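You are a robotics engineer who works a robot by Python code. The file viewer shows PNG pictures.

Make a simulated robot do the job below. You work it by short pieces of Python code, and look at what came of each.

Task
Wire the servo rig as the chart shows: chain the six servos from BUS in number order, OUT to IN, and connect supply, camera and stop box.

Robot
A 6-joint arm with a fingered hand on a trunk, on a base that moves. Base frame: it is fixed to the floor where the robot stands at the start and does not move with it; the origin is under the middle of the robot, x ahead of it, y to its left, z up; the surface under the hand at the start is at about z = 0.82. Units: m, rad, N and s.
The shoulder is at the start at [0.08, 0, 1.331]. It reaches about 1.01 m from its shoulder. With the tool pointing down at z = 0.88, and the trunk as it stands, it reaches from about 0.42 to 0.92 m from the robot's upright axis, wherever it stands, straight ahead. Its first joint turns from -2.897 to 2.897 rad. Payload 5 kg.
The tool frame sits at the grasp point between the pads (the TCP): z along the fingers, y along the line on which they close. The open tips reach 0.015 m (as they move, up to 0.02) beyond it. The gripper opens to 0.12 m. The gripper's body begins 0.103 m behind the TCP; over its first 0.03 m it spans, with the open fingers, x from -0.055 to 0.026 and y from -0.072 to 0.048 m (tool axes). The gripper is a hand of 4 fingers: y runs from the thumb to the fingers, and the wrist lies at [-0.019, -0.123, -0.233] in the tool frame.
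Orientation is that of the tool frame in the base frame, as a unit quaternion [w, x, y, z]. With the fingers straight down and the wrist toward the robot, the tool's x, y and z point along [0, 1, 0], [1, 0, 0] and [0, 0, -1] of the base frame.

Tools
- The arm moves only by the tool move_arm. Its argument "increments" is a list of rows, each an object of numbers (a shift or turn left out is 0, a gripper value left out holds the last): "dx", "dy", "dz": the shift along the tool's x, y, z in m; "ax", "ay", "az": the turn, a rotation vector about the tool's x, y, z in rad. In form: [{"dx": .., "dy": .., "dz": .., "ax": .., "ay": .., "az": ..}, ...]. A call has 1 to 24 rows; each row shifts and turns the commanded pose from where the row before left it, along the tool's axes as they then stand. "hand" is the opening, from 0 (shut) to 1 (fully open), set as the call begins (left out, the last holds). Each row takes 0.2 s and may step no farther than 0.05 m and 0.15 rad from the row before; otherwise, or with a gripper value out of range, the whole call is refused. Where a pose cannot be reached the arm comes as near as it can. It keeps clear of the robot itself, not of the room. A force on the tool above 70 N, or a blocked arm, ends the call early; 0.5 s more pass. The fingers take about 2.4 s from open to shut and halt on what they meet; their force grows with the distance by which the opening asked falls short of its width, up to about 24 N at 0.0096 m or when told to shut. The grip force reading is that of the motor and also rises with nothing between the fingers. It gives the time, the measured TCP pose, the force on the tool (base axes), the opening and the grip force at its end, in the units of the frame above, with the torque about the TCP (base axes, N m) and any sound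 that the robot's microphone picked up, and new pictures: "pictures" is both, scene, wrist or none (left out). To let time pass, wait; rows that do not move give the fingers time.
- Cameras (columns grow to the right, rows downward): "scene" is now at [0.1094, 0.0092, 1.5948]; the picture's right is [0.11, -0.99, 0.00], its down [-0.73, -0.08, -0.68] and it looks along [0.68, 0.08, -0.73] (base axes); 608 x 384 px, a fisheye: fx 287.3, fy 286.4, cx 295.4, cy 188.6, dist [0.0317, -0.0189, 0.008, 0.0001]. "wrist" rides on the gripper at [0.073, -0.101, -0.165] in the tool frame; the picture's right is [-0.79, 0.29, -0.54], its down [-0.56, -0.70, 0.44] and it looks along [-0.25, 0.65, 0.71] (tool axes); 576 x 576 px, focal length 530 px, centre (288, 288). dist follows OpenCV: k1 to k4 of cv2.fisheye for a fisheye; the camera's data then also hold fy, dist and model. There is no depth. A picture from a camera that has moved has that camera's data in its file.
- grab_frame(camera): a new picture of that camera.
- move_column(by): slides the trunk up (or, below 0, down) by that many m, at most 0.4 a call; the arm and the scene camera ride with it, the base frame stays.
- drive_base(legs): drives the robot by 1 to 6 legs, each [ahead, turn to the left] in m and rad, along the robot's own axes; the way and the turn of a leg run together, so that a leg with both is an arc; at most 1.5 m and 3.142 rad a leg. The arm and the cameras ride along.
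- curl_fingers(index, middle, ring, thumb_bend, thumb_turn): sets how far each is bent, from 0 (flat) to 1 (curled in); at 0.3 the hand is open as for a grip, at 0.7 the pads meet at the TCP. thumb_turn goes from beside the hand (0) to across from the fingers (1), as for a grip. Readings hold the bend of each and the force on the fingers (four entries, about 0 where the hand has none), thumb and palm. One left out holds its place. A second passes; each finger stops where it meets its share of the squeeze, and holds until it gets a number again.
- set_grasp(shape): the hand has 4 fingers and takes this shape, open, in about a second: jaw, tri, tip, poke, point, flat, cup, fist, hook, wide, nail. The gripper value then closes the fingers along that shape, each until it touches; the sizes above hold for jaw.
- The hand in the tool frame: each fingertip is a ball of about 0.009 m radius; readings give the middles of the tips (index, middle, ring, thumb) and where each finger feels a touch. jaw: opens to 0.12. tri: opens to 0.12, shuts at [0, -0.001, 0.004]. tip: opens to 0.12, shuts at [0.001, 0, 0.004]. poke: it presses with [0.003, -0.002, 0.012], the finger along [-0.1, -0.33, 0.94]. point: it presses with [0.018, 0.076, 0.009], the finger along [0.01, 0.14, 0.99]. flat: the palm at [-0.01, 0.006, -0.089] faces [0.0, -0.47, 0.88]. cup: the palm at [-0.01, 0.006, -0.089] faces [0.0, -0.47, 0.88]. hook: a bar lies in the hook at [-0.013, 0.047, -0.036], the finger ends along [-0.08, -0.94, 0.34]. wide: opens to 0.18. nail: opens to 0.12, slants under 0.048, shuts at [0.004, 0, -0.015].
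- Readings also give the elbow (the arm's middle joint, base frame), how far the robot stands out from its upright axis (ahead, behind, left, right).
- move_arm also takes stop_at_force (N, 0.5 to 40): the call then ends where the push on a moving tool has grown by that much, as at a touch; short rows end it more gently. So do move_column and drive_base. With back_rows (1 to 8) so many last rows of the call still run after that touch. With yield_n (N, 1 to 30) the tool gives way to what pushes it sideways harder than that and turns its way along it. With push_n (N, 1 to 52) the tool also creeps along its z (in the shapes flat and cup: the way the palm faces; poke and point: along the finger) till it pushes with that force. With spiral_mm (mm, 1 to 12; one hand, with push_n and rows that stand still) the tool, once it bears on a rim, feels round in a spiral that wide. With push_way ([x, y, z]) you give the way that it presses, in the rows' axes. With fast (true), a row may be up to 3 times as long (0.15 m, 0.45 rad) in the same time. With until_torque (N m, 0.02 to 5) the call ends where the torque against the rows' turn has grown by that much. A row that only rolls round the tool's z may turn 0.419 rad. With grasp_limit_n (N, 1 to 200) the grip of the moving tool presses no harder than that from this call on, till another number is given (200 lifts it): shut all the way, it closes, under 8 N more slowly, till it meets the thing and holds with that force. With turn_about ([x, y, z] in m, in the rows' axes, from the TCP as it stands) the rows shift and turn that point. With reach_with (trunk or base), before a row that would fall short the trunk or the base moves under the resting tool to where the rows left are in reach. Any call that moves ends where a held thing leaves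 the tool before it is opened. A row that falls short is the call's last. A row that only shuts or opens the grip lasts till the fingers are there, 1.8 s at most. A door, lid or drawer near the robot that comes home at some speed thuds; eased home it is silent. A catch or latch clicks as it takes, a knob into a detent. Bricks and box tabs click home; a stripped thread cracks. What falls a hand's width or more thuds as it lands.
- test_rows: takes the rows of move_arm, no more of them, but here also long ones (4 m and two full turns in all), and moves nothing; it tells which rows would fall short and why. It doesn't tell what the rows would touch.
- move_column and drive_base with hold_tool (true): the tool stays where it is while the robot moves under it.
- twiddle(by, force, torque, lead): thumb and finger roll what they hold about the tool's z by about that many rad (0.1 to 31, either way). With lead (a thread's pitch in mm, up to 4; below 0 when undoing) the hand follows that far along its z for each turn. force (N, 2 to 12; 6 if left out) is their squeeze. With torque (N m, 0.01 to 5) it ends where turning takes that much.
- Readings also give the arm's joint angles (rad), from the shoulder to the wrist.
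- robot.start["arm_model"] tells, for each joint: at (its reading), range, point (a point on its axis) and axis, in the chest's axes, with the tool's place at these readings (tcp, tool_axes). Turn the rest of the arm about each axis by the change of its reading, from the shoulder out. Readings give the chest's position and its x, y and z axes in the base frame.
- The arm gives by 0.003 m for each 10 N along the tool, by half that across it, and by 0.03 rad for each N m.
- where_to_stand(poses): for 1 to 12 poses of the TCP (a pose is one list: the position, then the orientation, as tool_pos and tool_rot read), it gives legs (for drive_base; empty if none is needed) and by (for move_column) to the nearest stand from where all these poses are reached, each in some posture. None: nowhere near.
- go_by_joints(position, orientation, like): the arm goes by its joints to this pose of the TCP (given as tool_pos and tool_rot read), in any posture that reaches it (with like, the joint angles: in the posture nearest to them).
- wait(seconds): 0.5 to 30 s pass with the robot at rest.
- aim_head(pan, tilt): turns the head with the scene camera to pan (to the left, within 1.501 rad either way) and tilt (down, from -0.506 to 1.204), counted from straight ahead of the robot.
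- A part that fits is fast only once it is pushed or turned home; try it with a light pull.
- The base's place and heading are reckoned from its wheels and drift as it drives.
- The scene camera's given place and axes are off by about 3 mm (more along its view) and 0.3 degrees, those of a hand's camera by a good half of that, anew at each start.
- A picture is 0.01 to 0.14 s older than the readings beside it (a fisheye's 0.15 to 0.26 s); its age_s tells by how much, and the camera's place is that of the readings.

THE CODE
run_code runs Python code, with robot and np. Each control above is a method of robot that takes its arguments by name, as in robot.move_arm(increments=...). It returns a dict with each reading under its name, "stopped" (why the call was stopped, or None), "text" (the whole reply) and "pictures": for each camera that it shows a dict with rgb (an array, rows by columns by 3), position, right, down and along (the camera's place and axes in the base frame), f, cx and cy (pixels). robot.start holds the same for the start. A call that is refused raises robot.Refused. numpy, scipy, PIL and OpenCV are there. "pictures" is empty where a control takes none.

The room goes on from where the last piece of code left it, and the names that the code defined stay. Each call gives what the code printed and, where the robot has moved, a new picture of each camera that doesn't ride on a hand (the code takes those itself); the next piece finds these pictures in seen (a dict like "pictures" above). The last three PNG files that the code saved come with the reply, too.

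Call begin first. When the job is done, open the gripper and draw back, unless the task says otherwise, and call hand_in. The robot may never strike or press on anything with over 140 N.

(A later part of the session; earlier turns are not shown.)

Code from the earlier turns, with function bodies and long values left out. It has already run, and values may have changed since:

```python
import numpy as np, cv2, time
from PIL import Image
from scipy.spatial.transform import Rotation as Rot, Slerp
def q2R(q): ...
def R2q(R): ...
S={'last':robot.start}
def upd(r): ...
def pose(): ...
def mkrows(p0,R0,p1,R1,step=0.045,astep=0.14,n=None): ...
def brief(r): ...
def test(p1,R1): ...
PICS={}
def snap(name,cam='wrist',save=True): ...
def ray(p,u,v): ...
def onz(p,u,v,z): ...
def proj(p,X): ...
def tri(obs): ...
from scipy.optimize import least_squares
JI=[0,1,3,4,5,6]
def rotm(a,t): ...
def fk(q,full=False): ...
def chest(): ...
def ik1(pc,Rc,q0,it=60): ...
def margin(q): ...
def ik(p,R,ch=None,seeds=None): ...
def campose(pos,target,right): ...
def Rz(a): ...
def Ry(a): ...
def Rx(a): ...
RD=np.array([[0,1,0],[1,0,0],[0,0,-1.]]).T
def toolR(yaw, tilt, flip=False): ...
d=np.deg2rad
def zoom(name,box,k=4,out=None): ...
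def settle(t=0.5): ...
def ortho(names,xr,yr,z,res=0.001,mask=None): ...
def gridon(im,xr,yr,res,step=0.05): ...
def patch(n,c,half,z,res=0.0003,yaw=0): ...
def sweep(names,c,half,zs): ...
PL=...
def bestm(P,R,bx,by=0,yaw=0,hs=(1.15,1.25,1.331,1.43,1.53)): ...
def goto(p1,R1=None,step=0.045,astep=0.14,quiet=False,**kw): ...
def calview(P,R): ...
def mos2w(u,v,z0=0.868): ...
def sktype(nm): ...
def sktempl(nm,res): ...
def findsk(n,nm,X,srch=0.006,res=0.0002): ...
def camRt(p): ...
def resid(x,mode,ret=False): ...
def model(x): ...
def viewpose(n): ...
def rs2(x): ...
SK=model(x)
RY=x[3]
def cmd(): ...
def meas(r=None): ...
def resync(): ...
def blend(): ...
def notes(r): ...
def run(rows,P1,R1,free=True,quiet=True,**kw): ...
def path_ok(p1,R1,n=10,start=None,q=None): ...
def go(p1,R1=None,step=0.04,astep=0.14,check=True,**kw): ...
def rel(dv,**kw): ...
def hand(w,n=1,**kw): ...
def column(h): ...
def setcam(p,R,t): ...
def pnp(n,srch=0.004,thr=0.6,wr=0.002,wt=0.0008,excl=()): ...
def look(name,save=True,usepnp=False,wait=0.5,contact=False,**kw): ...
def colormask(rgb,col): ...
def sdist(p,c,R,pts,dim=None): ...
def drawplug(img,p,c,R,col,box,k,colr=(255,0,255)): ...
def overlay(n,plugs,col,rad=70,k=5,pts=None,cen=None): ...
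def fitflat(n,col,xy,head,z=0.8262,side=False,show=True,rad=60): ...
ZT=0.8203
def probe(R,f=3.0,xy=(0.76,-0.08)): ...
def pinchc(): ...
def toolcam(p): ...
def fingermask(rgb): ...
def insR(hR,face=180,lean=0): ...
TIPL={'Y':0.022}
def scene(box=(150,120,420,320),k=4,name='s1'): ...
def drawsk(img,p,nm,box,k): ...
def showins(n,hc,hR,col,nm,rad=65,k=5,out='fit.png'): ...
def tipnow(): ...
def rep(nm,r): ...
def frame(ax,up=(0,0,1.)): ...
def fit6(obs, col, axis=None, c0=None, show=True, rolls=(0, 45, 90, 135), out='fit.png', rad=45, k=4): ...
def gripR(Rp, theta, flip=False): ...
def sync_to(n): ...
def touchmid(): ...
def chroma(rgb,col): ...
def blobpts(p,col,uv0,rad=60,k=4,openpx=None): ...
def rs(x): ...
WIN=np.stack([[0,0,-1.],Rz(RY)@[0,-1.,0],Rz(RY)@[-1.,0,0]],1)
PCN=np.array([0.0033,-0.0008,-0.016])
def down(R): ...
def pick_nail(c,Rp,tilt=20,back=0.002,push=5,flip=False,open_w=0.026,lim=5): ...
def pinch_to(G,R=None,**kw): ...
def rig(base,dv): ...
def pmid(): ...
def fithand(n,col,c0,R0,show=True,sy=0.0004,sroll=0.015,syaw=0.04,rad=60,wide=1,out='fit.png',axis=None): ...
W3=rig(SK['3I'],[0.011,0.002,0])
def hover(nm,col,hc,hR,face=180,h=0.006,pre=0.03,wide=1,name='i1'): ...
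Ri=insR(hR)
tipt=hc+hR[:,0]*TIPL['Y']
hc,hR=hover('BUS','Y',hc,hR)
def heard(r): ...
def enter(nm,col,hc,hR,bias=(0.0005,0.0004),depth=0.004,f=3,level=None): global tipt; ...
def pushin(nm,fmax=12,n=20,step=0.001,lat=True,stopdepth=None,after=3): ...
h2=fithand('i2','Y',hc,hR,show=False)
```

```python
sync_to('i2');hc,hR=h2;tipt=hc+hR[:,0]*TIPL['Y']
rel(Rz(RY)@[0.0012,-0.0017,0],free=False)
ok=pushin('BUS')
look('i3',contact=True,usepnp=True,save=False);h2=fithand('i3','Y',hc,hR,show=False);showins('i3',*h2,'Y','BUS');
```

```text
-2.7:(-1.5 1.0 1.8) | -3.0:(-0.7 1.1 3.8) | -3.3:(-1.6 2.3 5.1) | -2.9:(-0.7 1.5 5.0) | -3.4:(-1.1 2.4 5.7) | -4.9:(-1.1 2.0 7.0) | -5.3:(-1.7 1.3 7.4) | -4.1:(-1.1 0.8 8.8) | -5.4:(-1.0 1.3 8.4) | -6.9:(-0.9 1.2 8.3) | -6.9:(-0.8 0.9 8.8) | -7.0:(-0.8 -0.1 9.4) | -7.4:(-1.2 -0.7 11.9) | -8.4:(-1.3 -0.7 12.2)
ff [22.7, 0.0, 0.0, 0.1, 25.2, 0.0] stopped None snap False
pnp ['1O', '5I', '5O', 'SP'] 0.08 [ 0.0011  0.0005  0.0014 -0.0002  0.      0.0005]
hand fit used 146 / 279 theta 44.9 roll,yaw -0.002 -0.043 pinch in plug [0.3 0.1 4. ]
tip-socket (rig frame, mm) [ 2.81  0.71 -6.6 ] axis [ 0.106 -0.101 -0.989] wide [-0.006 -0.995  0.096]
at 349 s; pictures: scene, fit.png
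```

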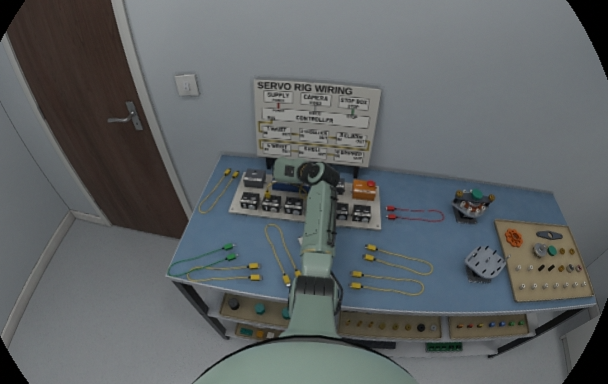

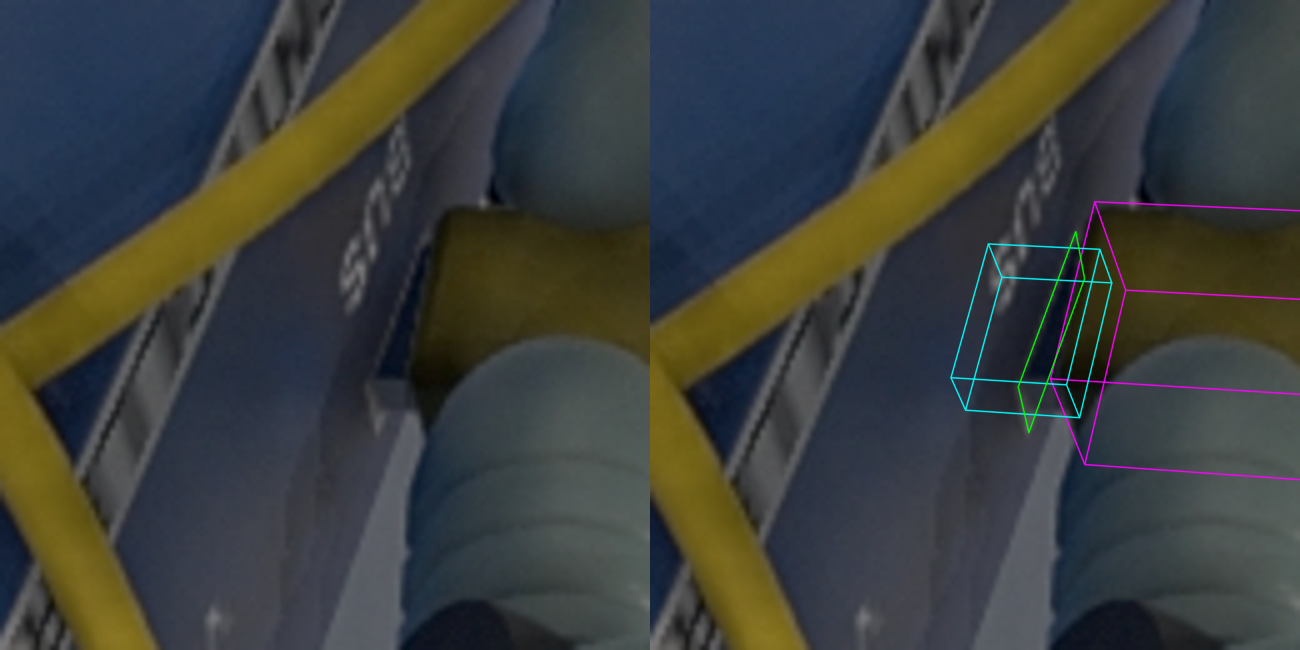

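```python
def unload(target=1.5,n=12):
    for k in range(n):
        r=settle();F=np.array(r['mean force'])
        if abs(F[2])<target: break
        dv=np.array([F[0]*0.0003,F[1]*0.0003,np.clip(F[2]*0.0006,-0.003,0.003)]);rel(dv,free=False)
    return F
print(S['last'].get('touch'));print(unload())
r=hand(0.023,4);brief(r)
look('i4',usepnp=True,save=False);sync_to('i4')
def fitsock(n,nm,col='Y',W=None,show=True,depth0=0.006,out='fit.png'):
    p=PICS[n];W=WIN if W is None else W
    def ps(x):
        R=Rot.from_rotvec([x[1],x[2],0]).as_matrix()@W;return SK[nm]+R[:,0]*(x[0]-TIPL[col]),R
    pts,cen=blobpts(p,col,proj(p,ps([depth0,0,0])[0])[0],openpx=9);x=np.r_[depth0,0,0,0,0]
    def rs(x,use):
        e=sdist(p,*ps(x),pts+x[3:])/0.3;e=np.where(e<0,-np.sqrt(np.log1p(e**2))*use,np.sqrt(np.log1p(e**2)+0.1*np.abs(e)))
        return np.r_[0.3*e,x[1:3]/0.05,x[3:]/0.5]
    for thr in (8,4,2,1):
        use=(sdist(p,*ps(x),pts+x[3:])>-thr).astype(float);x=least_squares(rs,x,args=(use,),x_scale=[1e-3,.03,.03,1,1]).x
    c,R=ps(x);print('in socket',nm,'depth mm',round(x[0]*1e3,1),'axis',np.round(R[:,0],3),'used',int(use.sum()),len(use))
    if show: Image.fromarray(overlay(n,[(c,R)],col,rad=55,k=4)).save(out)
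    return c,R,x[0]
cS,RS,dep=fitsock('i4','BUS')
```

```text
[[0.0021, 0.007, -0.0117], None, None, [0.0011, -0.0086, -0.0123]]
t 349.8 pos [1.0227, 0.1057, 0.879] F [-0.4, 0.8, 10.4] M [0.0, 0.11, 0.01] w 0.0075 ff [23.5, 0.1, 0.0, 0.0, 23.7, 0.0] stopped None
t 350.7 pos [1.0227, 0.1057, 0.8792] F [-1.3, -0.1, 5.4] M [-0.01, 0.04, -0.02] w 0.0074 ff [23.4, 0.1, 0.1, 0.0, 23.7, 0.0] stopped None
[0.32 0.54 0.71]
t 354.9 pos [1.0223, 0.1051, 0.8799] F [-0.2, -0.8, 0.2] M [-0.01, 0.01, 0.0] w 0.0239 ff [0.0, 0.1, 0.0, 0.0, 0.0, 0.0] stopped None
pnp ['1O', '5I', '5O', 'SP'] 0.06 [ 0.      0.0006 -0.0008  0.0005  0.      0.0001]
in socket BUS depth mm 6.6 axis [ 0.032 -0.069 -0.997] used 190 289
at 355 s; pictures: scene, fit.png
```

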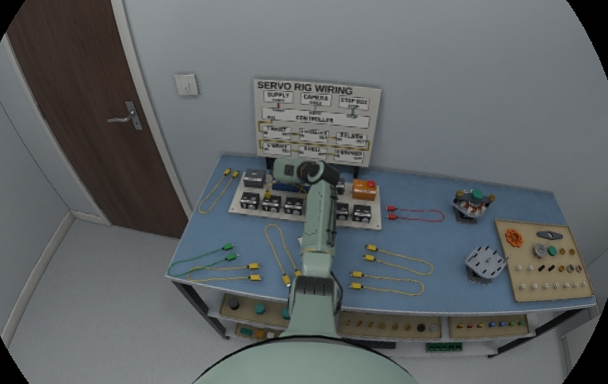

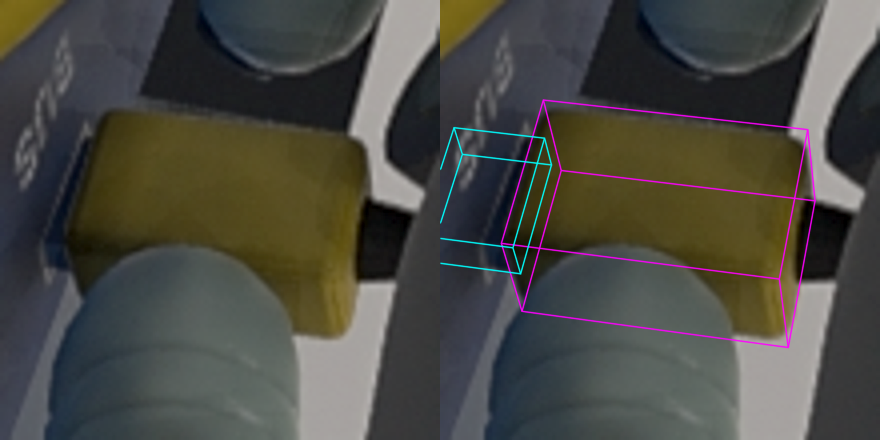

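```python
R=toolR(RY,d(48),True);PCNc=np.array([0.0038,-0.0015,-0.0145])
G=cS-0.005*RS[:,0]
go(G-R@PCNc,R,step=0.003,astep=0.03)
r=hand(0,5);brief(r);print(r['fingertips'],r.get('touch'))
P,R=cmd();tipt=R.T@(cS+RS[:,0]*TIPL['Y']-P)
rel([0.0005,-0.001,0],free=False)
ok=pushin('BUS',fmax=14)
look('i5',contact=True,usepnp=True,save=False);fitsock('i5','BUS',depth0=0.009);
```

```text
t 358.5 pos [1.0272, 0.1055, 0.8861] F [-1.6, 0.8, -0.3] M [0.04, -0.02, -0.02] w 0.0079 ff [22.7, 0.0, 0.0, 0.0, 21.9, 0.0] stopped None
[[0.0053, 0.0111, -0.0143], [-0.0105, -0.0038, -0.0672], [-0.0332, -0.0071, -0.0758], [0.0033, -0.0178, -0.0171]] [[0.0036, 0.005, -0.0105], None, None, [0.0021, -0.0109, -0.0129]]
-5.9:(-1.7 2.5 1.1) | -6.0:(-0.7 2.1 2.8) | -6.0:(-0.7 2.3 4.6) | -7.3:(0.5 1.5 6.2) | -8.2:(0.2 2.0 6.8) | -9.7:(-0.1 2.0 7.4)heard: snap | -10.2:(-0.6 1.6 7.5) | -10.3:(-0.3 0.9 9.5) | -10.4:(-0.2 0.5 10.2)
ff [24.5, 0.1, 0.1, 0.1, 24.3, 0.0] stopped None snap True
pnp ['5I', 'SP'] 0.01 [ 0.0002 -0.0002 -0.0001  0.0001 -0.0002  0.0001]
in socket BUS depth mm 7.8 axis [-0.028 -0.093 -0.995] used 172 276
at 368 s; pictures: scene, fit.png
```

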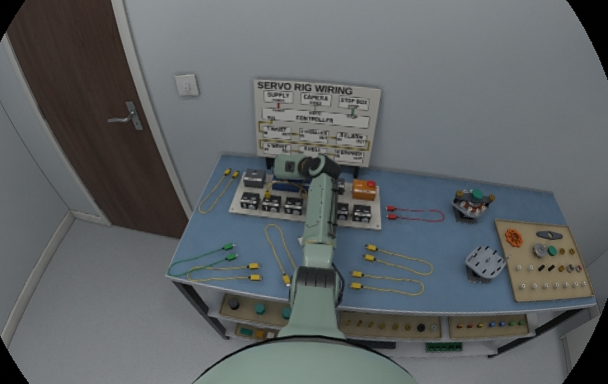

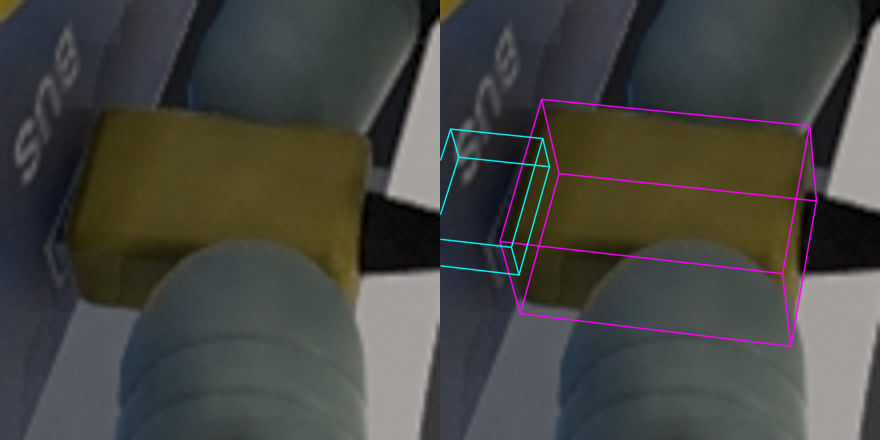

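```python
def rot_about(c,Rw,**kw):
    P,R=cmd();return go(c+Rw@(P-c),Rw@R,**kw)
rot_about(SK['BUS'],Rot.from_rotvec(Rz(RY)@[0.10,0,0]).as_matrix(),astep=0.03,free=False)
ok=pushin('BUS',fmax=13,n=5)
print(unload());r=hand(0.024,4)
look('i6',usepnp=True,save=False);sync_to('i6');fitsock('i6','BUS',depth0=0.009)
R=cmd()[1];go(cmd()[0]-0.04*R[:,2]+[0,0,0.01],step=0.01)
go(cmd()[0]+[-0.08,0,0.08],step=0.02)
look('v1')
go([0.78,-0.2,1.02],RD);scene(box=(150,90,440,310))
```

```text
t 368.6 pos [1.0266, 0.1045, 0.8819] F [-1.6, -0.6, 9.9] M [-0.02, 0.1, -0.02] w 0.0078 ff [24.4, 0.0, 0.0, 0.1, 24.5, 0.0] stopped None
-10.4:(-2.5 -0.3 10.3) | -10.5:(-1.3 -0.2 10.6) | -10.6:(-1.2 -0.1 12.2) | -10.2:(0.1 -0.3 13.4)
ff [25.3, 0.0, 0.0, 0.0, 25.4, 0.0] stopped None snap False
t 373.1 pos [1.0262, 0.1048, 0.8821] F [1.0, -0.3, 9.6] M [0.07, 0.11, 0.0] w 0.0079 ff [25.2, 0.0, 0.0, 0.0, 24.5, 0.1] stopped None
t 374.0 pos [1.0262, 0.1048, 0.8823] F [-0.9, -0.5, 5.0] M [-0.01, 0.1, 0.02] w 0.0077 ff [24.7, 0.0, 0.0, 0.1, 24.5, 0.0] stopped None
[-0.41 -1.67  1.06]
pnp ['1O', '5I', 'SP'] 0.08 [-0.0021  0.0018  0.0005  0.0002 -0.0001 -0.0003]
in socket BUS depth mm 8.8 axis [-0.013 -0.002 -1.   ] used 170 251
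at 384 s; pictures: scene, fit.png, v1.png, s1.png
```

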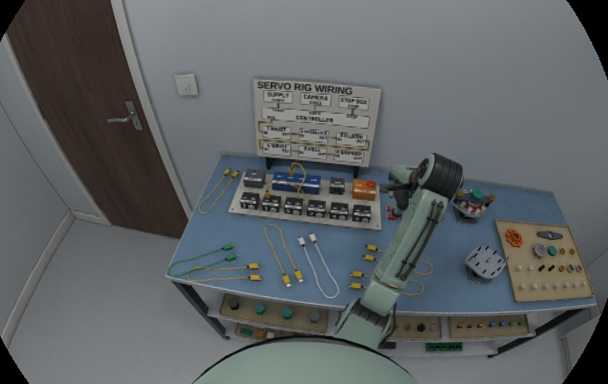

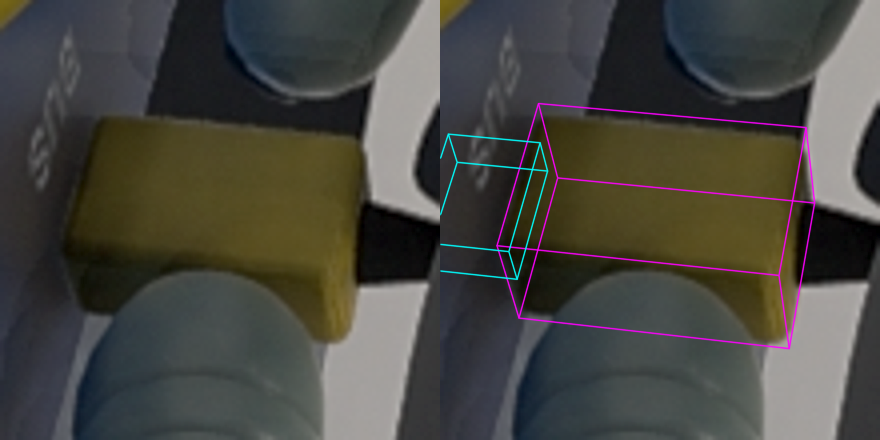

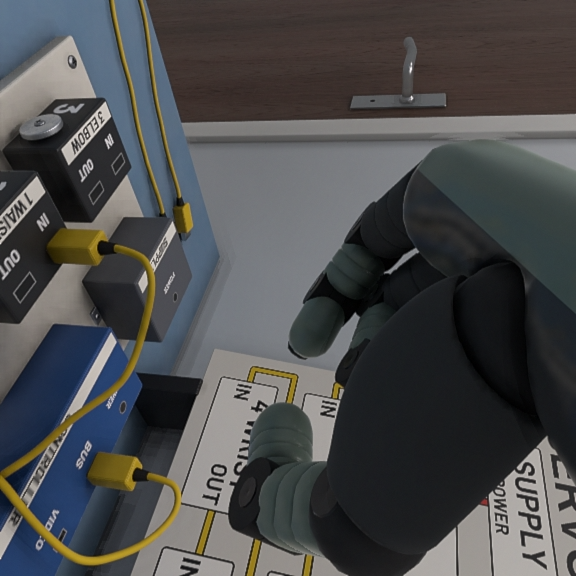

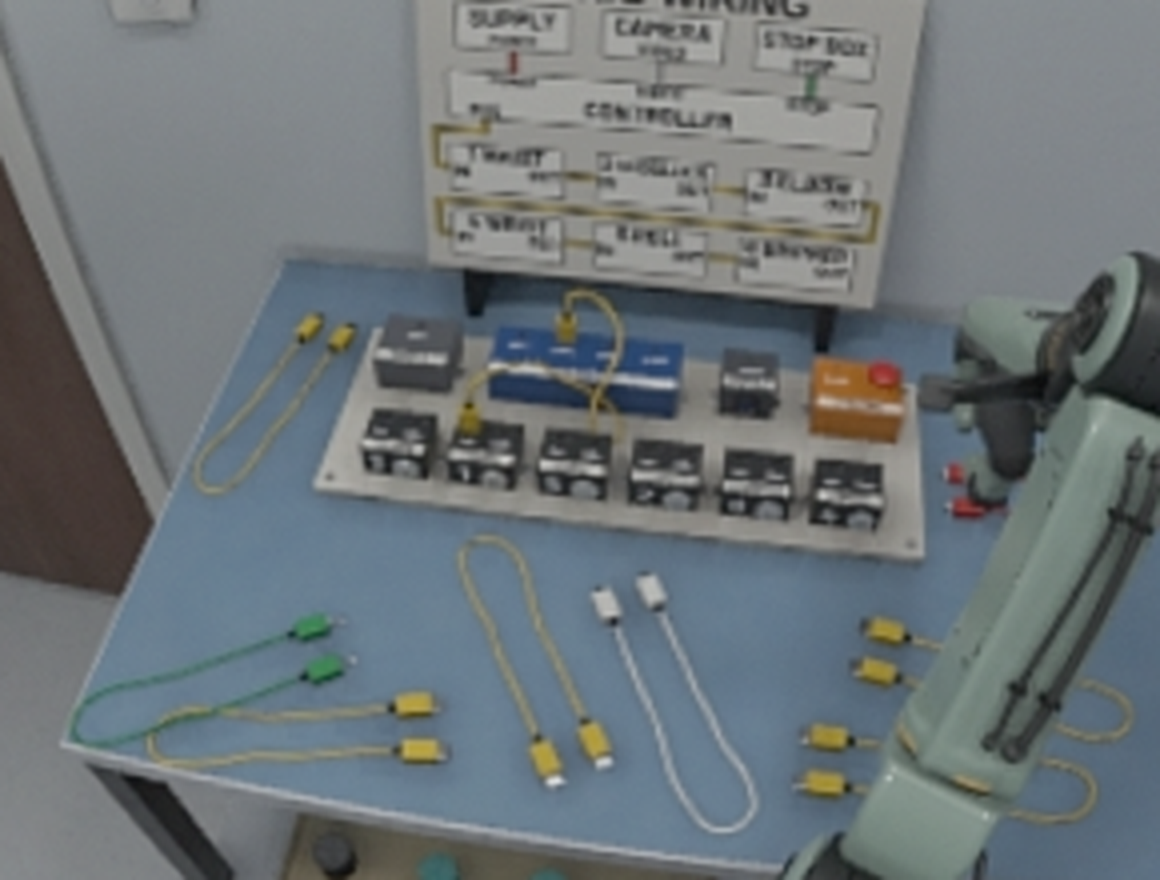

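```python
for n,(c_,h_) in PL.items():
    if n=='Y2': continue
    print(n,h_,[ (t,bestm([*c_,0.815],toolR(d(h_),d(t)),0.17,hs=(1.15,1.25,1.331,1.43,1.55)).tolist()) for t in (25,15,0)])
for c_ in [(0.75,0.25),(0.75,0.0),(0.75,-0.2),(0.65,0.0)]:
    print(c_,[(h_,float(bestm([*c_,0.815],toolR(d(h_),d(25)),0.17,hs=(1.331,1.45,1.55)).max())) for h_ in range(-60,270,30)])
for nm in ('3I','2I','4I'):
    ch=chest();qs=ik(SK[nm]+[0.01,0,0.01],toolR(RY,d(68),True));print(nm,[np.round(q[JI],2) for q in qs if q[5]<0],[np.round(ch[0]+fk(q,True)[2][2],3) for q in qs if q[5]<0])
```

```text
Y1 -14 [(25, [-1, -1, -1, -1, -1]), (15, [-1, -1, -1, -1, -1]), (0, [-1, -1, -1, -1, -1])]
Y3 -80 [(25, [-1, -1, -1, -1, -1]), (15, [-1, -1, -1, -1, -1]), (0, [-1.0, -1.0, -1.0, -1.0, 0.03])]
Y4 -155 [(25, [-1, -1, -1, -1, -1]), (15, [-1.0, -1.0, -1.0, -1.0, 0.33]), (0, [-1.0, -1.0, -1.0, 0.02, 0.34])]
Y5 81 [(25, [0.14, 0.36, 0.55, 0.78, 0.95]), (15, [0.11, 0.36, 0.57, 0.82, 1.1]), (0, [0.09, 0.37, 0.6, 0.88, 1.23])]
Y6 88 [(25, [-1.0, 0.2, 0.39, 0.61, 0.88]), (15, [-1.0, 0.23, 0.44, 0.69, 0.99]), (0, [-1.0, 0.24, 0.4, 0.64, 1.02])]
W 23 [(25, [0.11, 0.36, 0.56, 0.79, 1.08]), (15, [-1.0, 0.2, 0.39, 0.62, 0.92]), (0, [-1.0, 0.02, 0.19, 0.41, 0.72])]
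R 90 [(25, [0.4, 0.59, 0.7, -1.0, -1.0]), (15, [0.39, 0.59, 0.78, 0.38, -1.0]), (0, [0.4, 0.61, 0.81, 0.8, -1.0])]
G -65 [(25, [-1, -1, -1, -1, -1]), (15, [-1, -1, -1, -1, -1]), (0, [-1, -1, -1, -1, -1])]
(0.75, 0.25) [(-60, -1.0), (-30, -1.0), (0, 0.34), (30, 0.75), (60, 1.15), (90, 1.14), (120, 0.92), (150, 0.65), (180, 0.19), (210, -1.0), (240, -1.0)]
(0.75, 0.0) [(-60, -1.0), (-30, 0.24), (0, 0.71), (30, 1.11), (60, 1.1), (90, 1.15), (120, 0.78), (150, 0.37), (180, -1.0), (210, -1.0), (240, -1.0)]
(0.75, -0.2) [(-60, 0.23), (-30, 0.57), (0, 1.12), (30, 1.19), (60, 1.1), (90, 0.72), (120, 0.5), (150, 0.07), (180, -1.0), (210, -1.0), (240, 0.01)]
(0.65, 0.0) [(-60, -1.0), (-30, 0.26), (0, 0.67), (30, 0.88), (60, 0.87), (90, 1.01), (120, 0.7), (150, 0.48), (180, 0.17), (210, -1.0), (240, -1.0)]
3I [array([-0.29,  0.24,  1.55,  0.59, -0.62, -1.93])] [array([0.379, 0.038, 0.946])]
2I [array([ 0.2 ,  0.19,  1.62,  1.01, -0.99, -2.38])] [array([ 0.363, -0.024,  0.939])]
4I [array([ 0.5 ,  0.31,  1.45,  1.17, -1.23, -2.58])] [array([ 0.39 , -0.078,  0.955])]
at 384 s; pictures: none, as the robot has not moved
```

```python
go([0.72,0.05,1.0],RD)
r=column(1.55);brief(r);print(r['chest position'])
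hand(0.026,4)
R=toolR(d(205),d(15))
go([0.68,0.08,0.93],toolR(d(150),d(10)))
print(path_ok([0.69,0.10,0.85],R))
go([0.69,0.10,0.85],R,quiet=False);print(S['last']['joint angles'],S['last']['elbow'])
look('p1')
cA,RA,_=fitflat('p1','Y',(0.630,0.073),d(205))
```

```text
t 389.6 pos [0.7204, 0.0502, 0.9993] F [-0.6, 0.6, -0.1] M [-0.03, 0.01, 0.0] w 0.0241 ff [0.0, 0.0, 0.0, 0.0, 0.1, 0.0] stopped None
[0.1704, -0.0007, 1.5479]
(True, np.float64(0.27885501498509857), array([-0.0465,  0.6088,  0.    ,  0.5688,  0.4983, -1.6654, -1.9559]))
t 394.6 pos [0.6897, 0.1004, 0.8528] F [0.1, 0.1, -0.5] M [0.01, -0.02, -0.01] w 0.0259 ff [0.0, 0.1, 0.0, 0.0, 0.0, 0.1] stopped None
[-0.047, 0.609, 0.0, 0.572, 0.497, -1.67, -1.953] [0.5154, 0.0114, 1.2386]
flat [0.6293 0.0735 0.8262] 207.1 inl 1.0 mean 0.02
at 395 s; pictures: scene, p1.png, fit.png
```

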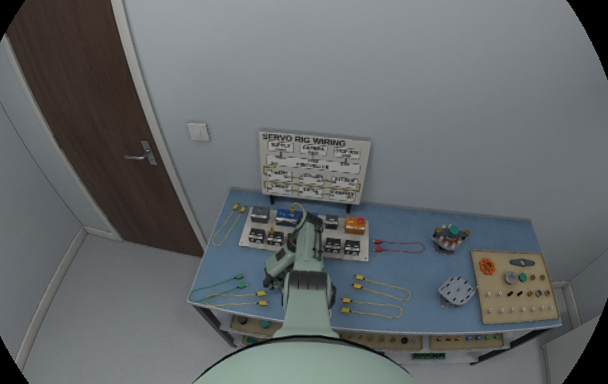

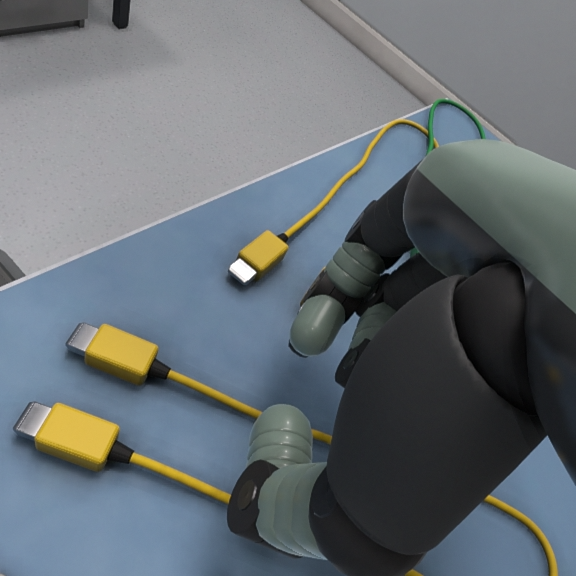

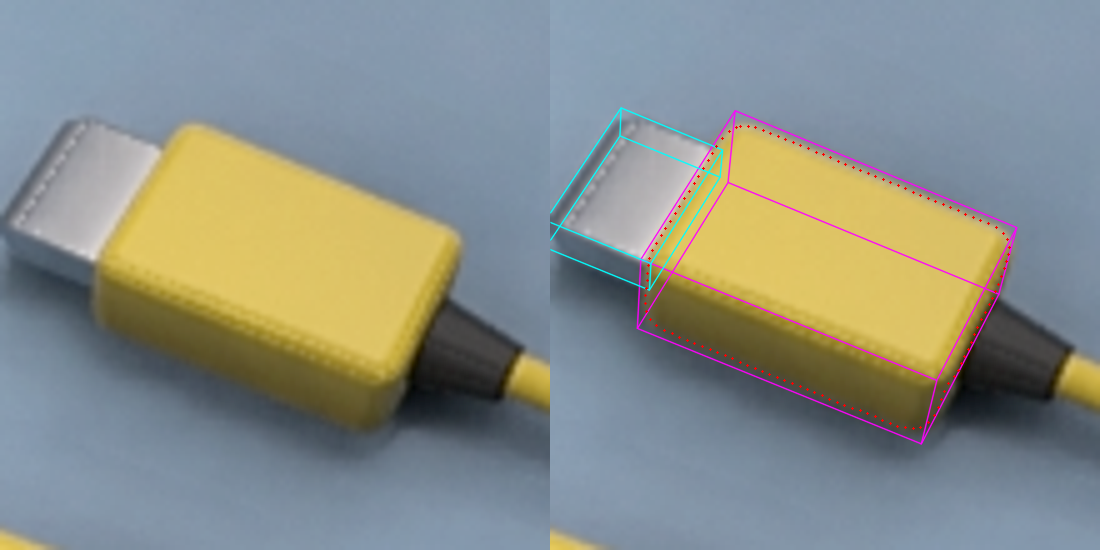

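```python
PAXN=np.array([0.065,1,0.06]);PAXN/=np.linalg.norm(PAXN)
def align(ax):
    v=np.cross(ax,[0,1.,0]);return Rot.from_rotvec(v/np.linalg.norm(v)*np.arcsin(np.linalg.norm(v))).as_matrix()
def pickR(h,tilt,flip=False): return toolR(h,d(tilt),flip)@align(np.array([0.065,1,0.03])/np.linalg.norm([0.065,1,0.03]))
def headof(Rp): return np.arctan2(Rp[1,0],Rp[0,0])
def nudge(c,Rp,tilt,side,flip=False,by=0.016,back=0.002):
    h=headof(Rp);R=pickR(h,tilt,flip);y=toolR(h,0,flip)[:,1]*side;a=np.array([np.cos(h),np.sin(h),0])
    G=c-back*a-0.005*y;G[2]=ZT+0.016
    go(G+[0,0,0.03]-R@PCN,R);r=go(G-R@PCN,R,step=0.004,stop_at_force=3)
    if r['stopped']: print('nudge blocked',r.get('touch'));return False
    r=go(G+0.005*y-R@PCN,R,step=0.003,free=False)
    r=hand(0.026+2*(by-0.005),5);print('nudge',r['finger forces'],r['contact_force']);hand(0.026,5)
    rel([0,0,0.015]);return True
def pick_nail(c,Rp,tilt=25,back=0.004,push=5,flip=False,lim=6):
    h=headof(Rp);a=np.array([np.cos(h),np.sin(h),0]);R=pickR(h,tilt,flip)
    G=c-back*a;G[2]=c[2]-0.006+0.010
    go(G+[0,0,0.03]-R@PCN,R);go(G+[0,0,0.012]-R@PCN,R,step=0.01)
    r=go(G+[0,0,-0.005]-R@PCN,R,step=0.0015,stop_at_force=3);e=(meas()[0]+R@PCN-G)*1e3;print('touch at',np.round(e,1),r.get('touch'))
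    if e[2]>2.6: raise RuntimeError('early touch')
    r=upd(robot.move_arm(increments=[{}]*4,push_n=push,push_way=down(R)));notes(r)
    r=upd(robot.move_arm(increments=[{}]*8,hand=0,grasp_limit_n=lim,push_n=push,push_way=down(R)));notes(r);resync()
    Pg=meas()[0];Pg[:2]=0.5*(Pg[:2]+(G-R@PCN)[:2]);S['cmd']=(Pg-[0,0,0.0015],R);S['n']=2
    print('closed',np.round((Pg+R@PCN-G)*1e3,1),r['gripper_width'],r['finger forces'])
    hc=R.T@(c-Pg);hR=R.T@Rp
    rel([0,0,0.016],step=0.008)
    r=upd(robot.move_arm(increments=[{}]*4,hand=0,grasp_limit_n=200));notes(r);print('lifted',r['gripper_width'],r['finger forces'],r.get('touch'))
    S['pax']=PAXN.copy();S['pc']=pmid()
    return hc,hR
sync_to('p1')
nudge(cA,RA,15,-1)
go(cmd()[0]-0.055*RA[:,0]+[0,0,0.005]);look('p2',save=False)
cA,RA,_=fitflat('p2','Y',cA,headof(RA),show=False);c_,R_,_=fitflat('p2','Y',cA+0.048*RA[:,1],headof(RA),show=False);print('gap',(c_-cA)@RA[:,1])
hc,hR=pick_nail(cA,RA,15)
look('h1');hc,hR=fithand('h1','Y',hc,hR)
```

```text
t 398.2 pos [0.6282, 0.0789, 0.8226] F [0.1, -0.3, 1.9] M [-0.06, -0.02, -0.01] w 0.0259 ff [0.0, 0.1, 0.0, 0.0, 2.0, 0.0] stopped stopped in row 8: the force on the tool changed by as much as was asked; the commanded pose now lies on the row's line, as far along as the tool got
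nudge blocked [None, None, None, [-0.0013, -0.0344, -0.0096]]
flat [0.6298 0.0744 0.8262] -153.0 inl 0.84 mean 0.24
flat [0.6483 0.0406 0.8262] -152.0 inl 0.64 mean 0.22
gap 0.03848605690824873
t 402.5 pos [0.6309, 0.0762, 0.8242] F [0.2, 0.6, 1.6] M [-0.05, 0.0, 0.0] w 0.0258 ff [0.0, 0.1, 0.0, 0.0, 1.2, 0.0] stopped stopped in row 3: the force on the tool changed by as much as was asked; the commanded pose now lies on the row's line, as far along as the tool got
touch at [-1.2 -0.5 10.3] [None, None, None, [-0.0005, -0.0307, -0.0096]]
Traceback (most recent call last):
  File "code57", line 34, in <module>
    hc,hR=pick_nail(cA,RA,15)
          ~~~~~~~~~^^^^^^^^^^
  File "code57", line 20, in pick_nail
    if e[2]>2.6: raise RuntimeError('early touch')
                 ^^^^^^^^^^^^^^^^^^^^^^^^^^^^^^^^^
RuntimeError: early touch
at 403 s; pictures: scene
```

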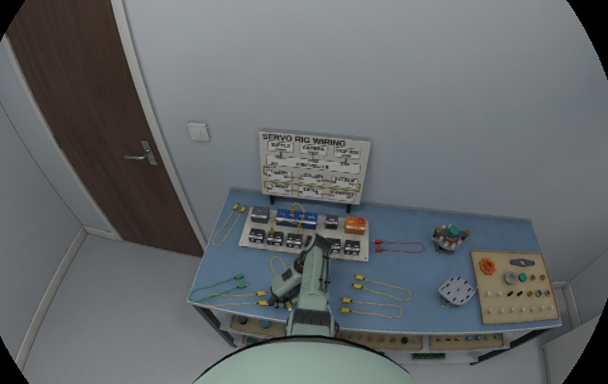

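```python
PCT=np.array([0.0006,-0.0005,0.0044])
def shape(sh,w):
    if S['last']['shape']!=sh: upd(robot.set_grasp(shape=sh))
    return hand(w,8)
def spread(c,Rp,tilt,flip=False,w=0.075,back=0.002):
    h=headof(Rp);R=toolR(h,d(tilt),flip);a=np.array([np.cos(h),np.sin(h),0]);G=c-back*a;G[2]=ZT+0.0135
    go(G+[0,0,0.06]-R@PCT,R);shape('tip',0.021)
    go(G+[0,0,0.014]-R@PCT,R,step=0.02)
    r=go(G-R@PCT,R,step=0.003,stop_at_force=3)
    if r['stopped']: print('spread touch',r.get('touch'),(meas()[0]+R@PCT-G));rel([0,0,0.001])
    r=hand(w,8);print('spread',r['finger forces'],r['contact_force'])
    hand(w-0.01,3)
    rel([0,0,0.05]);shape('nail',0.026)
def relook(c,Rp,tilt,col='Y',flip=False,name='p2',show=False,back=0.06):
    h=headof(Rp);R=toolR(h,d(tilt),flip);x=toolR(h,0,flip)[:,0]
    G=c-back*x;G[2]=ZT+0.04
    go(G-R@PCN,R);look(name,save=show,usepnp=True);sync_to(name)
    c,Rp,_=fitflat(name,col,c,h,show=show);return c,Rp
rel([0,0,0.03])
spread(cA,RA,15)
cA,RA=relook(cA,RA,15);Image.fromarray(PICS['p2']['rgb']).save('p2.png')
```

```text
spread [0.0, 0.0, 0.0, 0.0, 0.1, 0.0] [-0.4, -0.5, 0.0]
pnp: none
flat [0.6301 0.0737 0.8262] -153.0 inl 0.97 mean 0.15
at 423 s; pictures: scene, p2.png
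```

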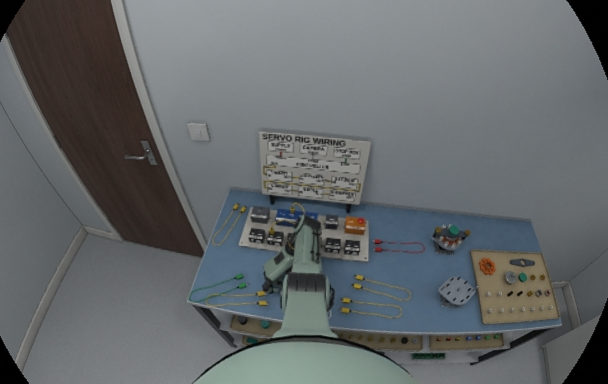

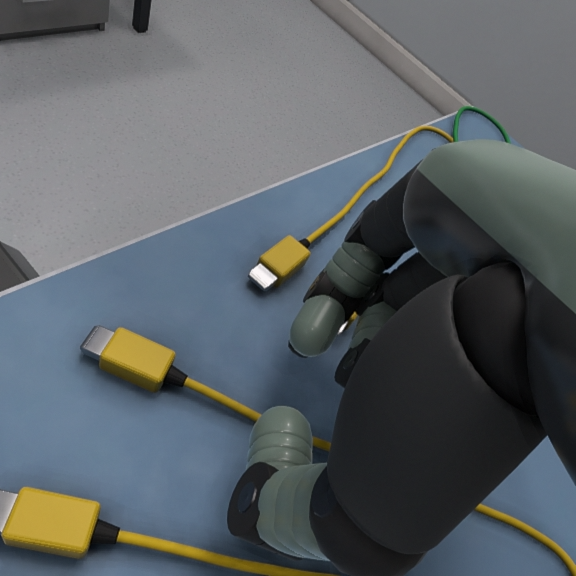

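```python
hc,hR=pick_nail(cA,RA,15)
look('h1',save=False);hc,hR=fithand('h1','Y',hc,hR)
pinch_to([0.68,0.12,0.95],toolR(d(180),d(15)),step=0.025)
pinch_to([0.70,0.20,1.10],toolR(d(140),d(10)),step=0.025)
look('v1');scene(box=(150,130,440,340))
```

```text
t 427.0 pos [0.6324, 0.0759, 0.8144] F [-1.0, -0.4, 2.0] M [-0.02, 0.0, 0.01] w 0.0262 ff [0.0, 0.0, 0.0, 0.1, 2.0, 0.0] stopped stopped in row 11: the force on the tool changed by as much as was asked; the commanded pose now lies on the row's line, as far along as the tool got
touch at [ 0.  -0.1  0.5] [None, None, None, [-0.0017, -0.0194, -0.0065]]
closed [ 0.6 -0.5 -0. ] 0.0112 [6.0, 0.1, 0.0, 0.0, 9.1, 0.0]
lifted 0.009 [10.4, 0.0, 0.1, 0.0, 10.3, 0.0] [[0.0029, 0.0055, -0.0111], None, None, [0.0026, -0.0097, -0.0135]]
hand fit used 170 / 284 theta 79.6 roll,yaw 0.002 -0.012 pinch in plug [-4.7 -0.2  1.8]
at 438 s; pictures: scene, fit.png, v1.png, s1.png
```

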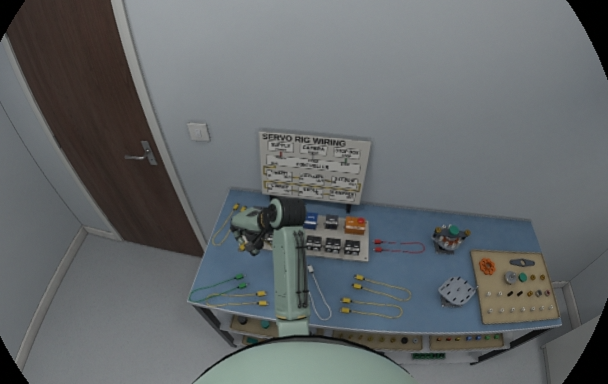

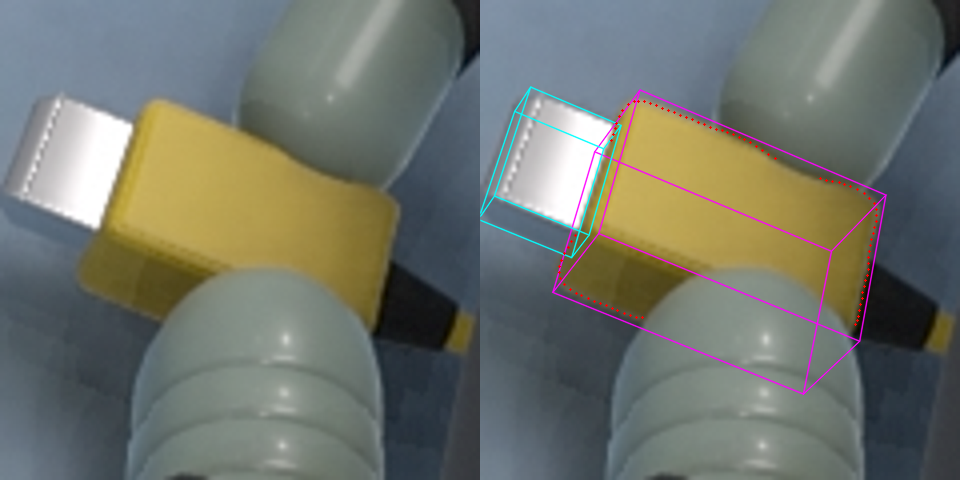

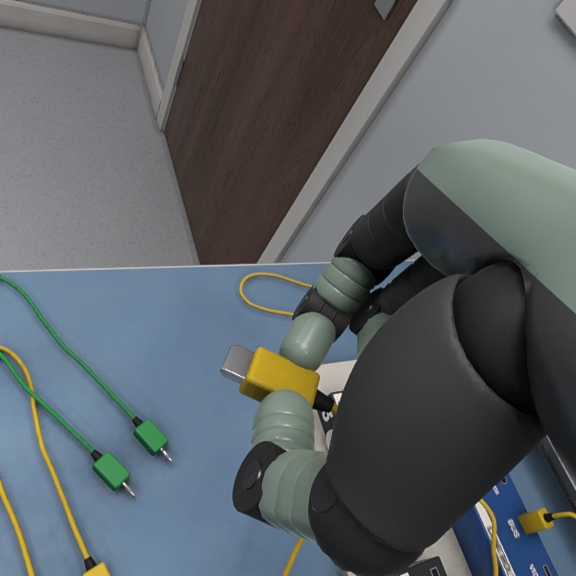

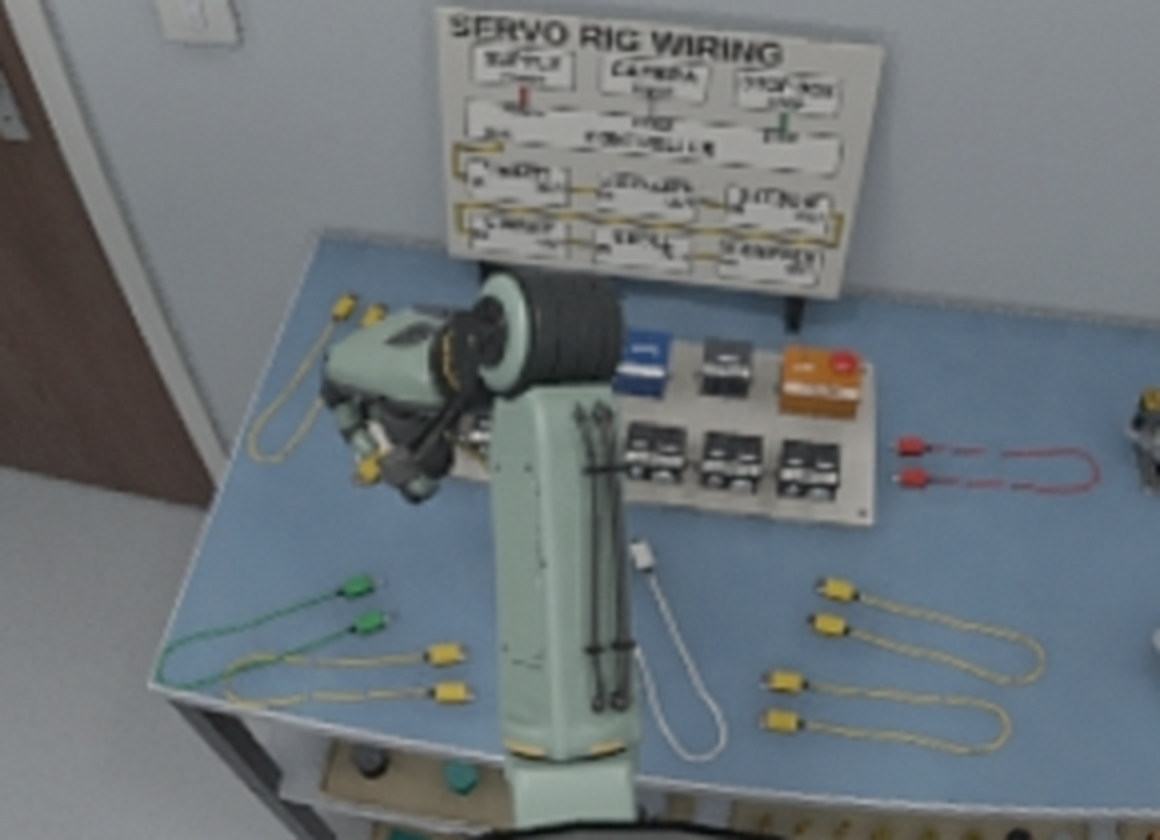

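```python
pinch_to([0.74,0.38,1.17],toolR(d(90),d(10)),step=0.025)
settle(2)
look('v1');scene(box=(130,130,420,340))
```

```text
at 443 s; pictures: scene, v1.png, s1.png
```

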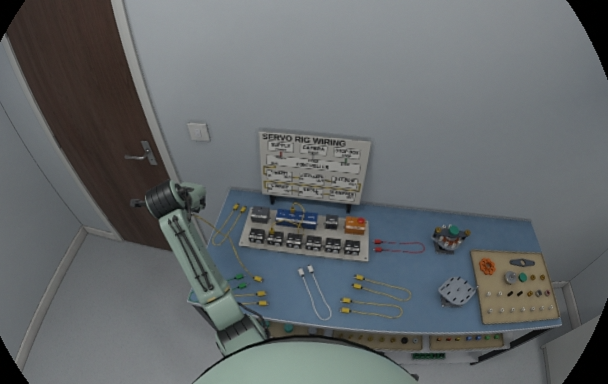

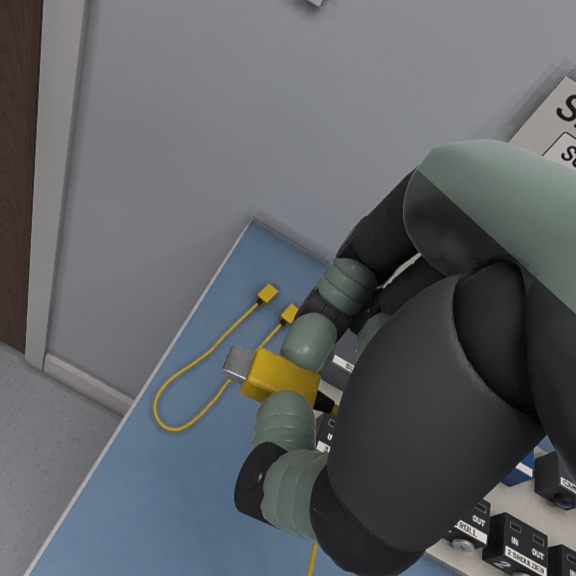

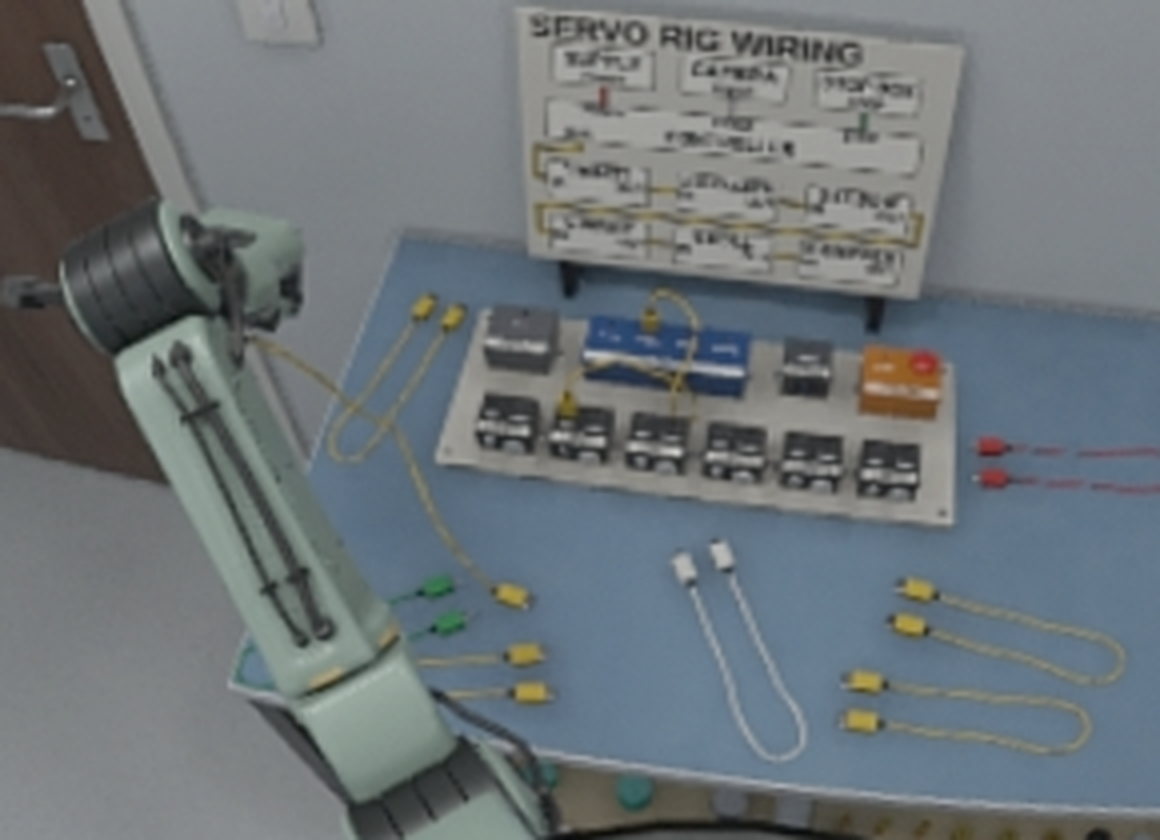

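```python
print(path_ok(np.array([0.77,0.36,1.30]),toolR(d(90),d(20))))
pinch_to([0.77,0.37,1.30],toolR(d(90),d(20)),step=0.012)
settle(3)
scene(box=(110,110,400,340))
s=PICS['s'];print(proj(s,np.array([[0.77,0.30,0.82],[0.77,0.30,0.87]])))
```

```text
(True, np.float64(0.11901659345912519), array([-0.5896,  0.6211,  0.    ,  1.9846, -0.1099, -1.8881,  0.6287]))
[[234.7366 264.8254]
 [232.4596 258.6311]]
at 449 s; pictures: scene, s1.png
```

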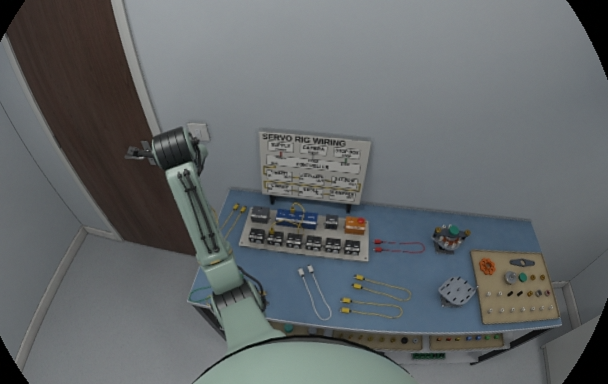

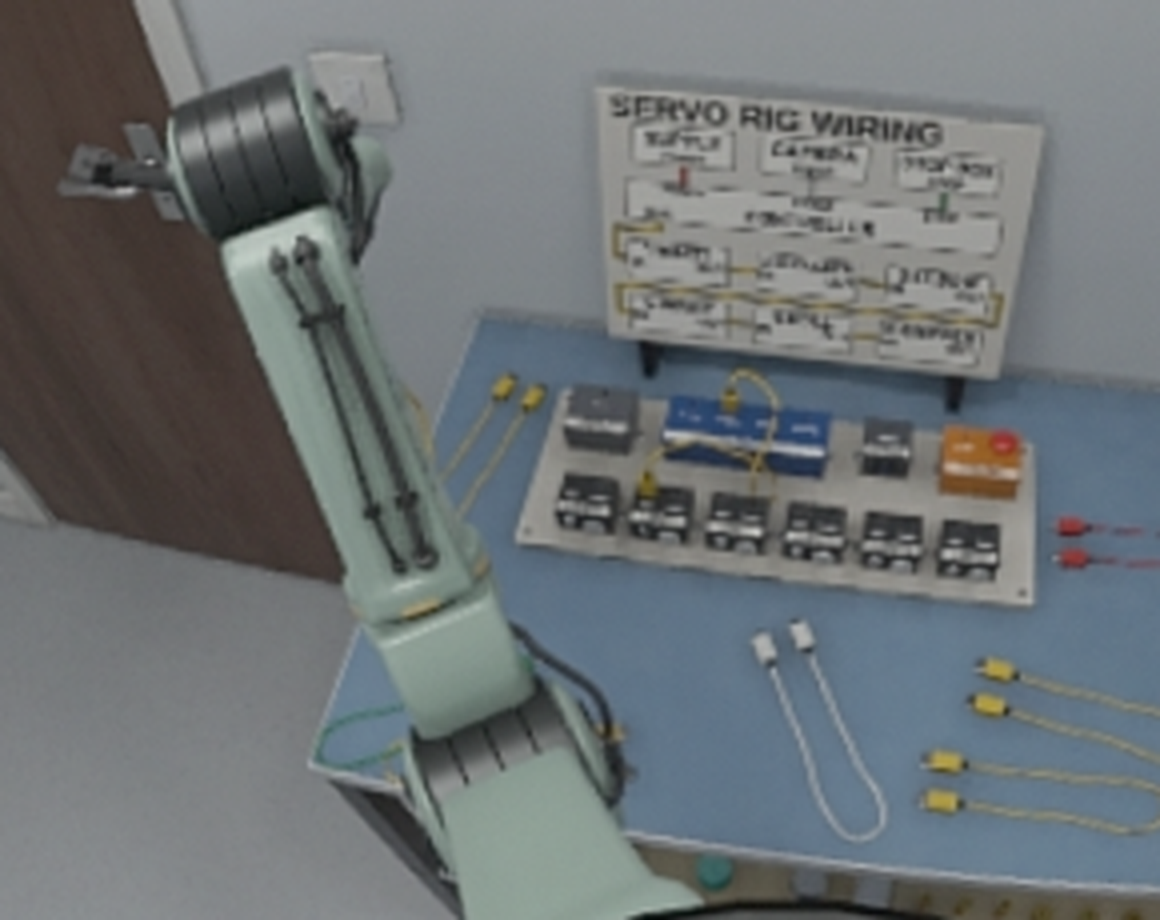

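```python
for P in [(0.77,0.35,1.26),(0.77,0.29,1.23),(0.77,0.21,1.19),(0.77,0.12,1.13),(0.77,0.04,1.06),(0.77,0.0,1.0)]:
    pinch_to(P,step=0.012)
settle(1)
scene(box=(150,170,400,330),k=5);look('v1');
```

```text
at 463 s; pictures: scene, s1.png, v1.png
```

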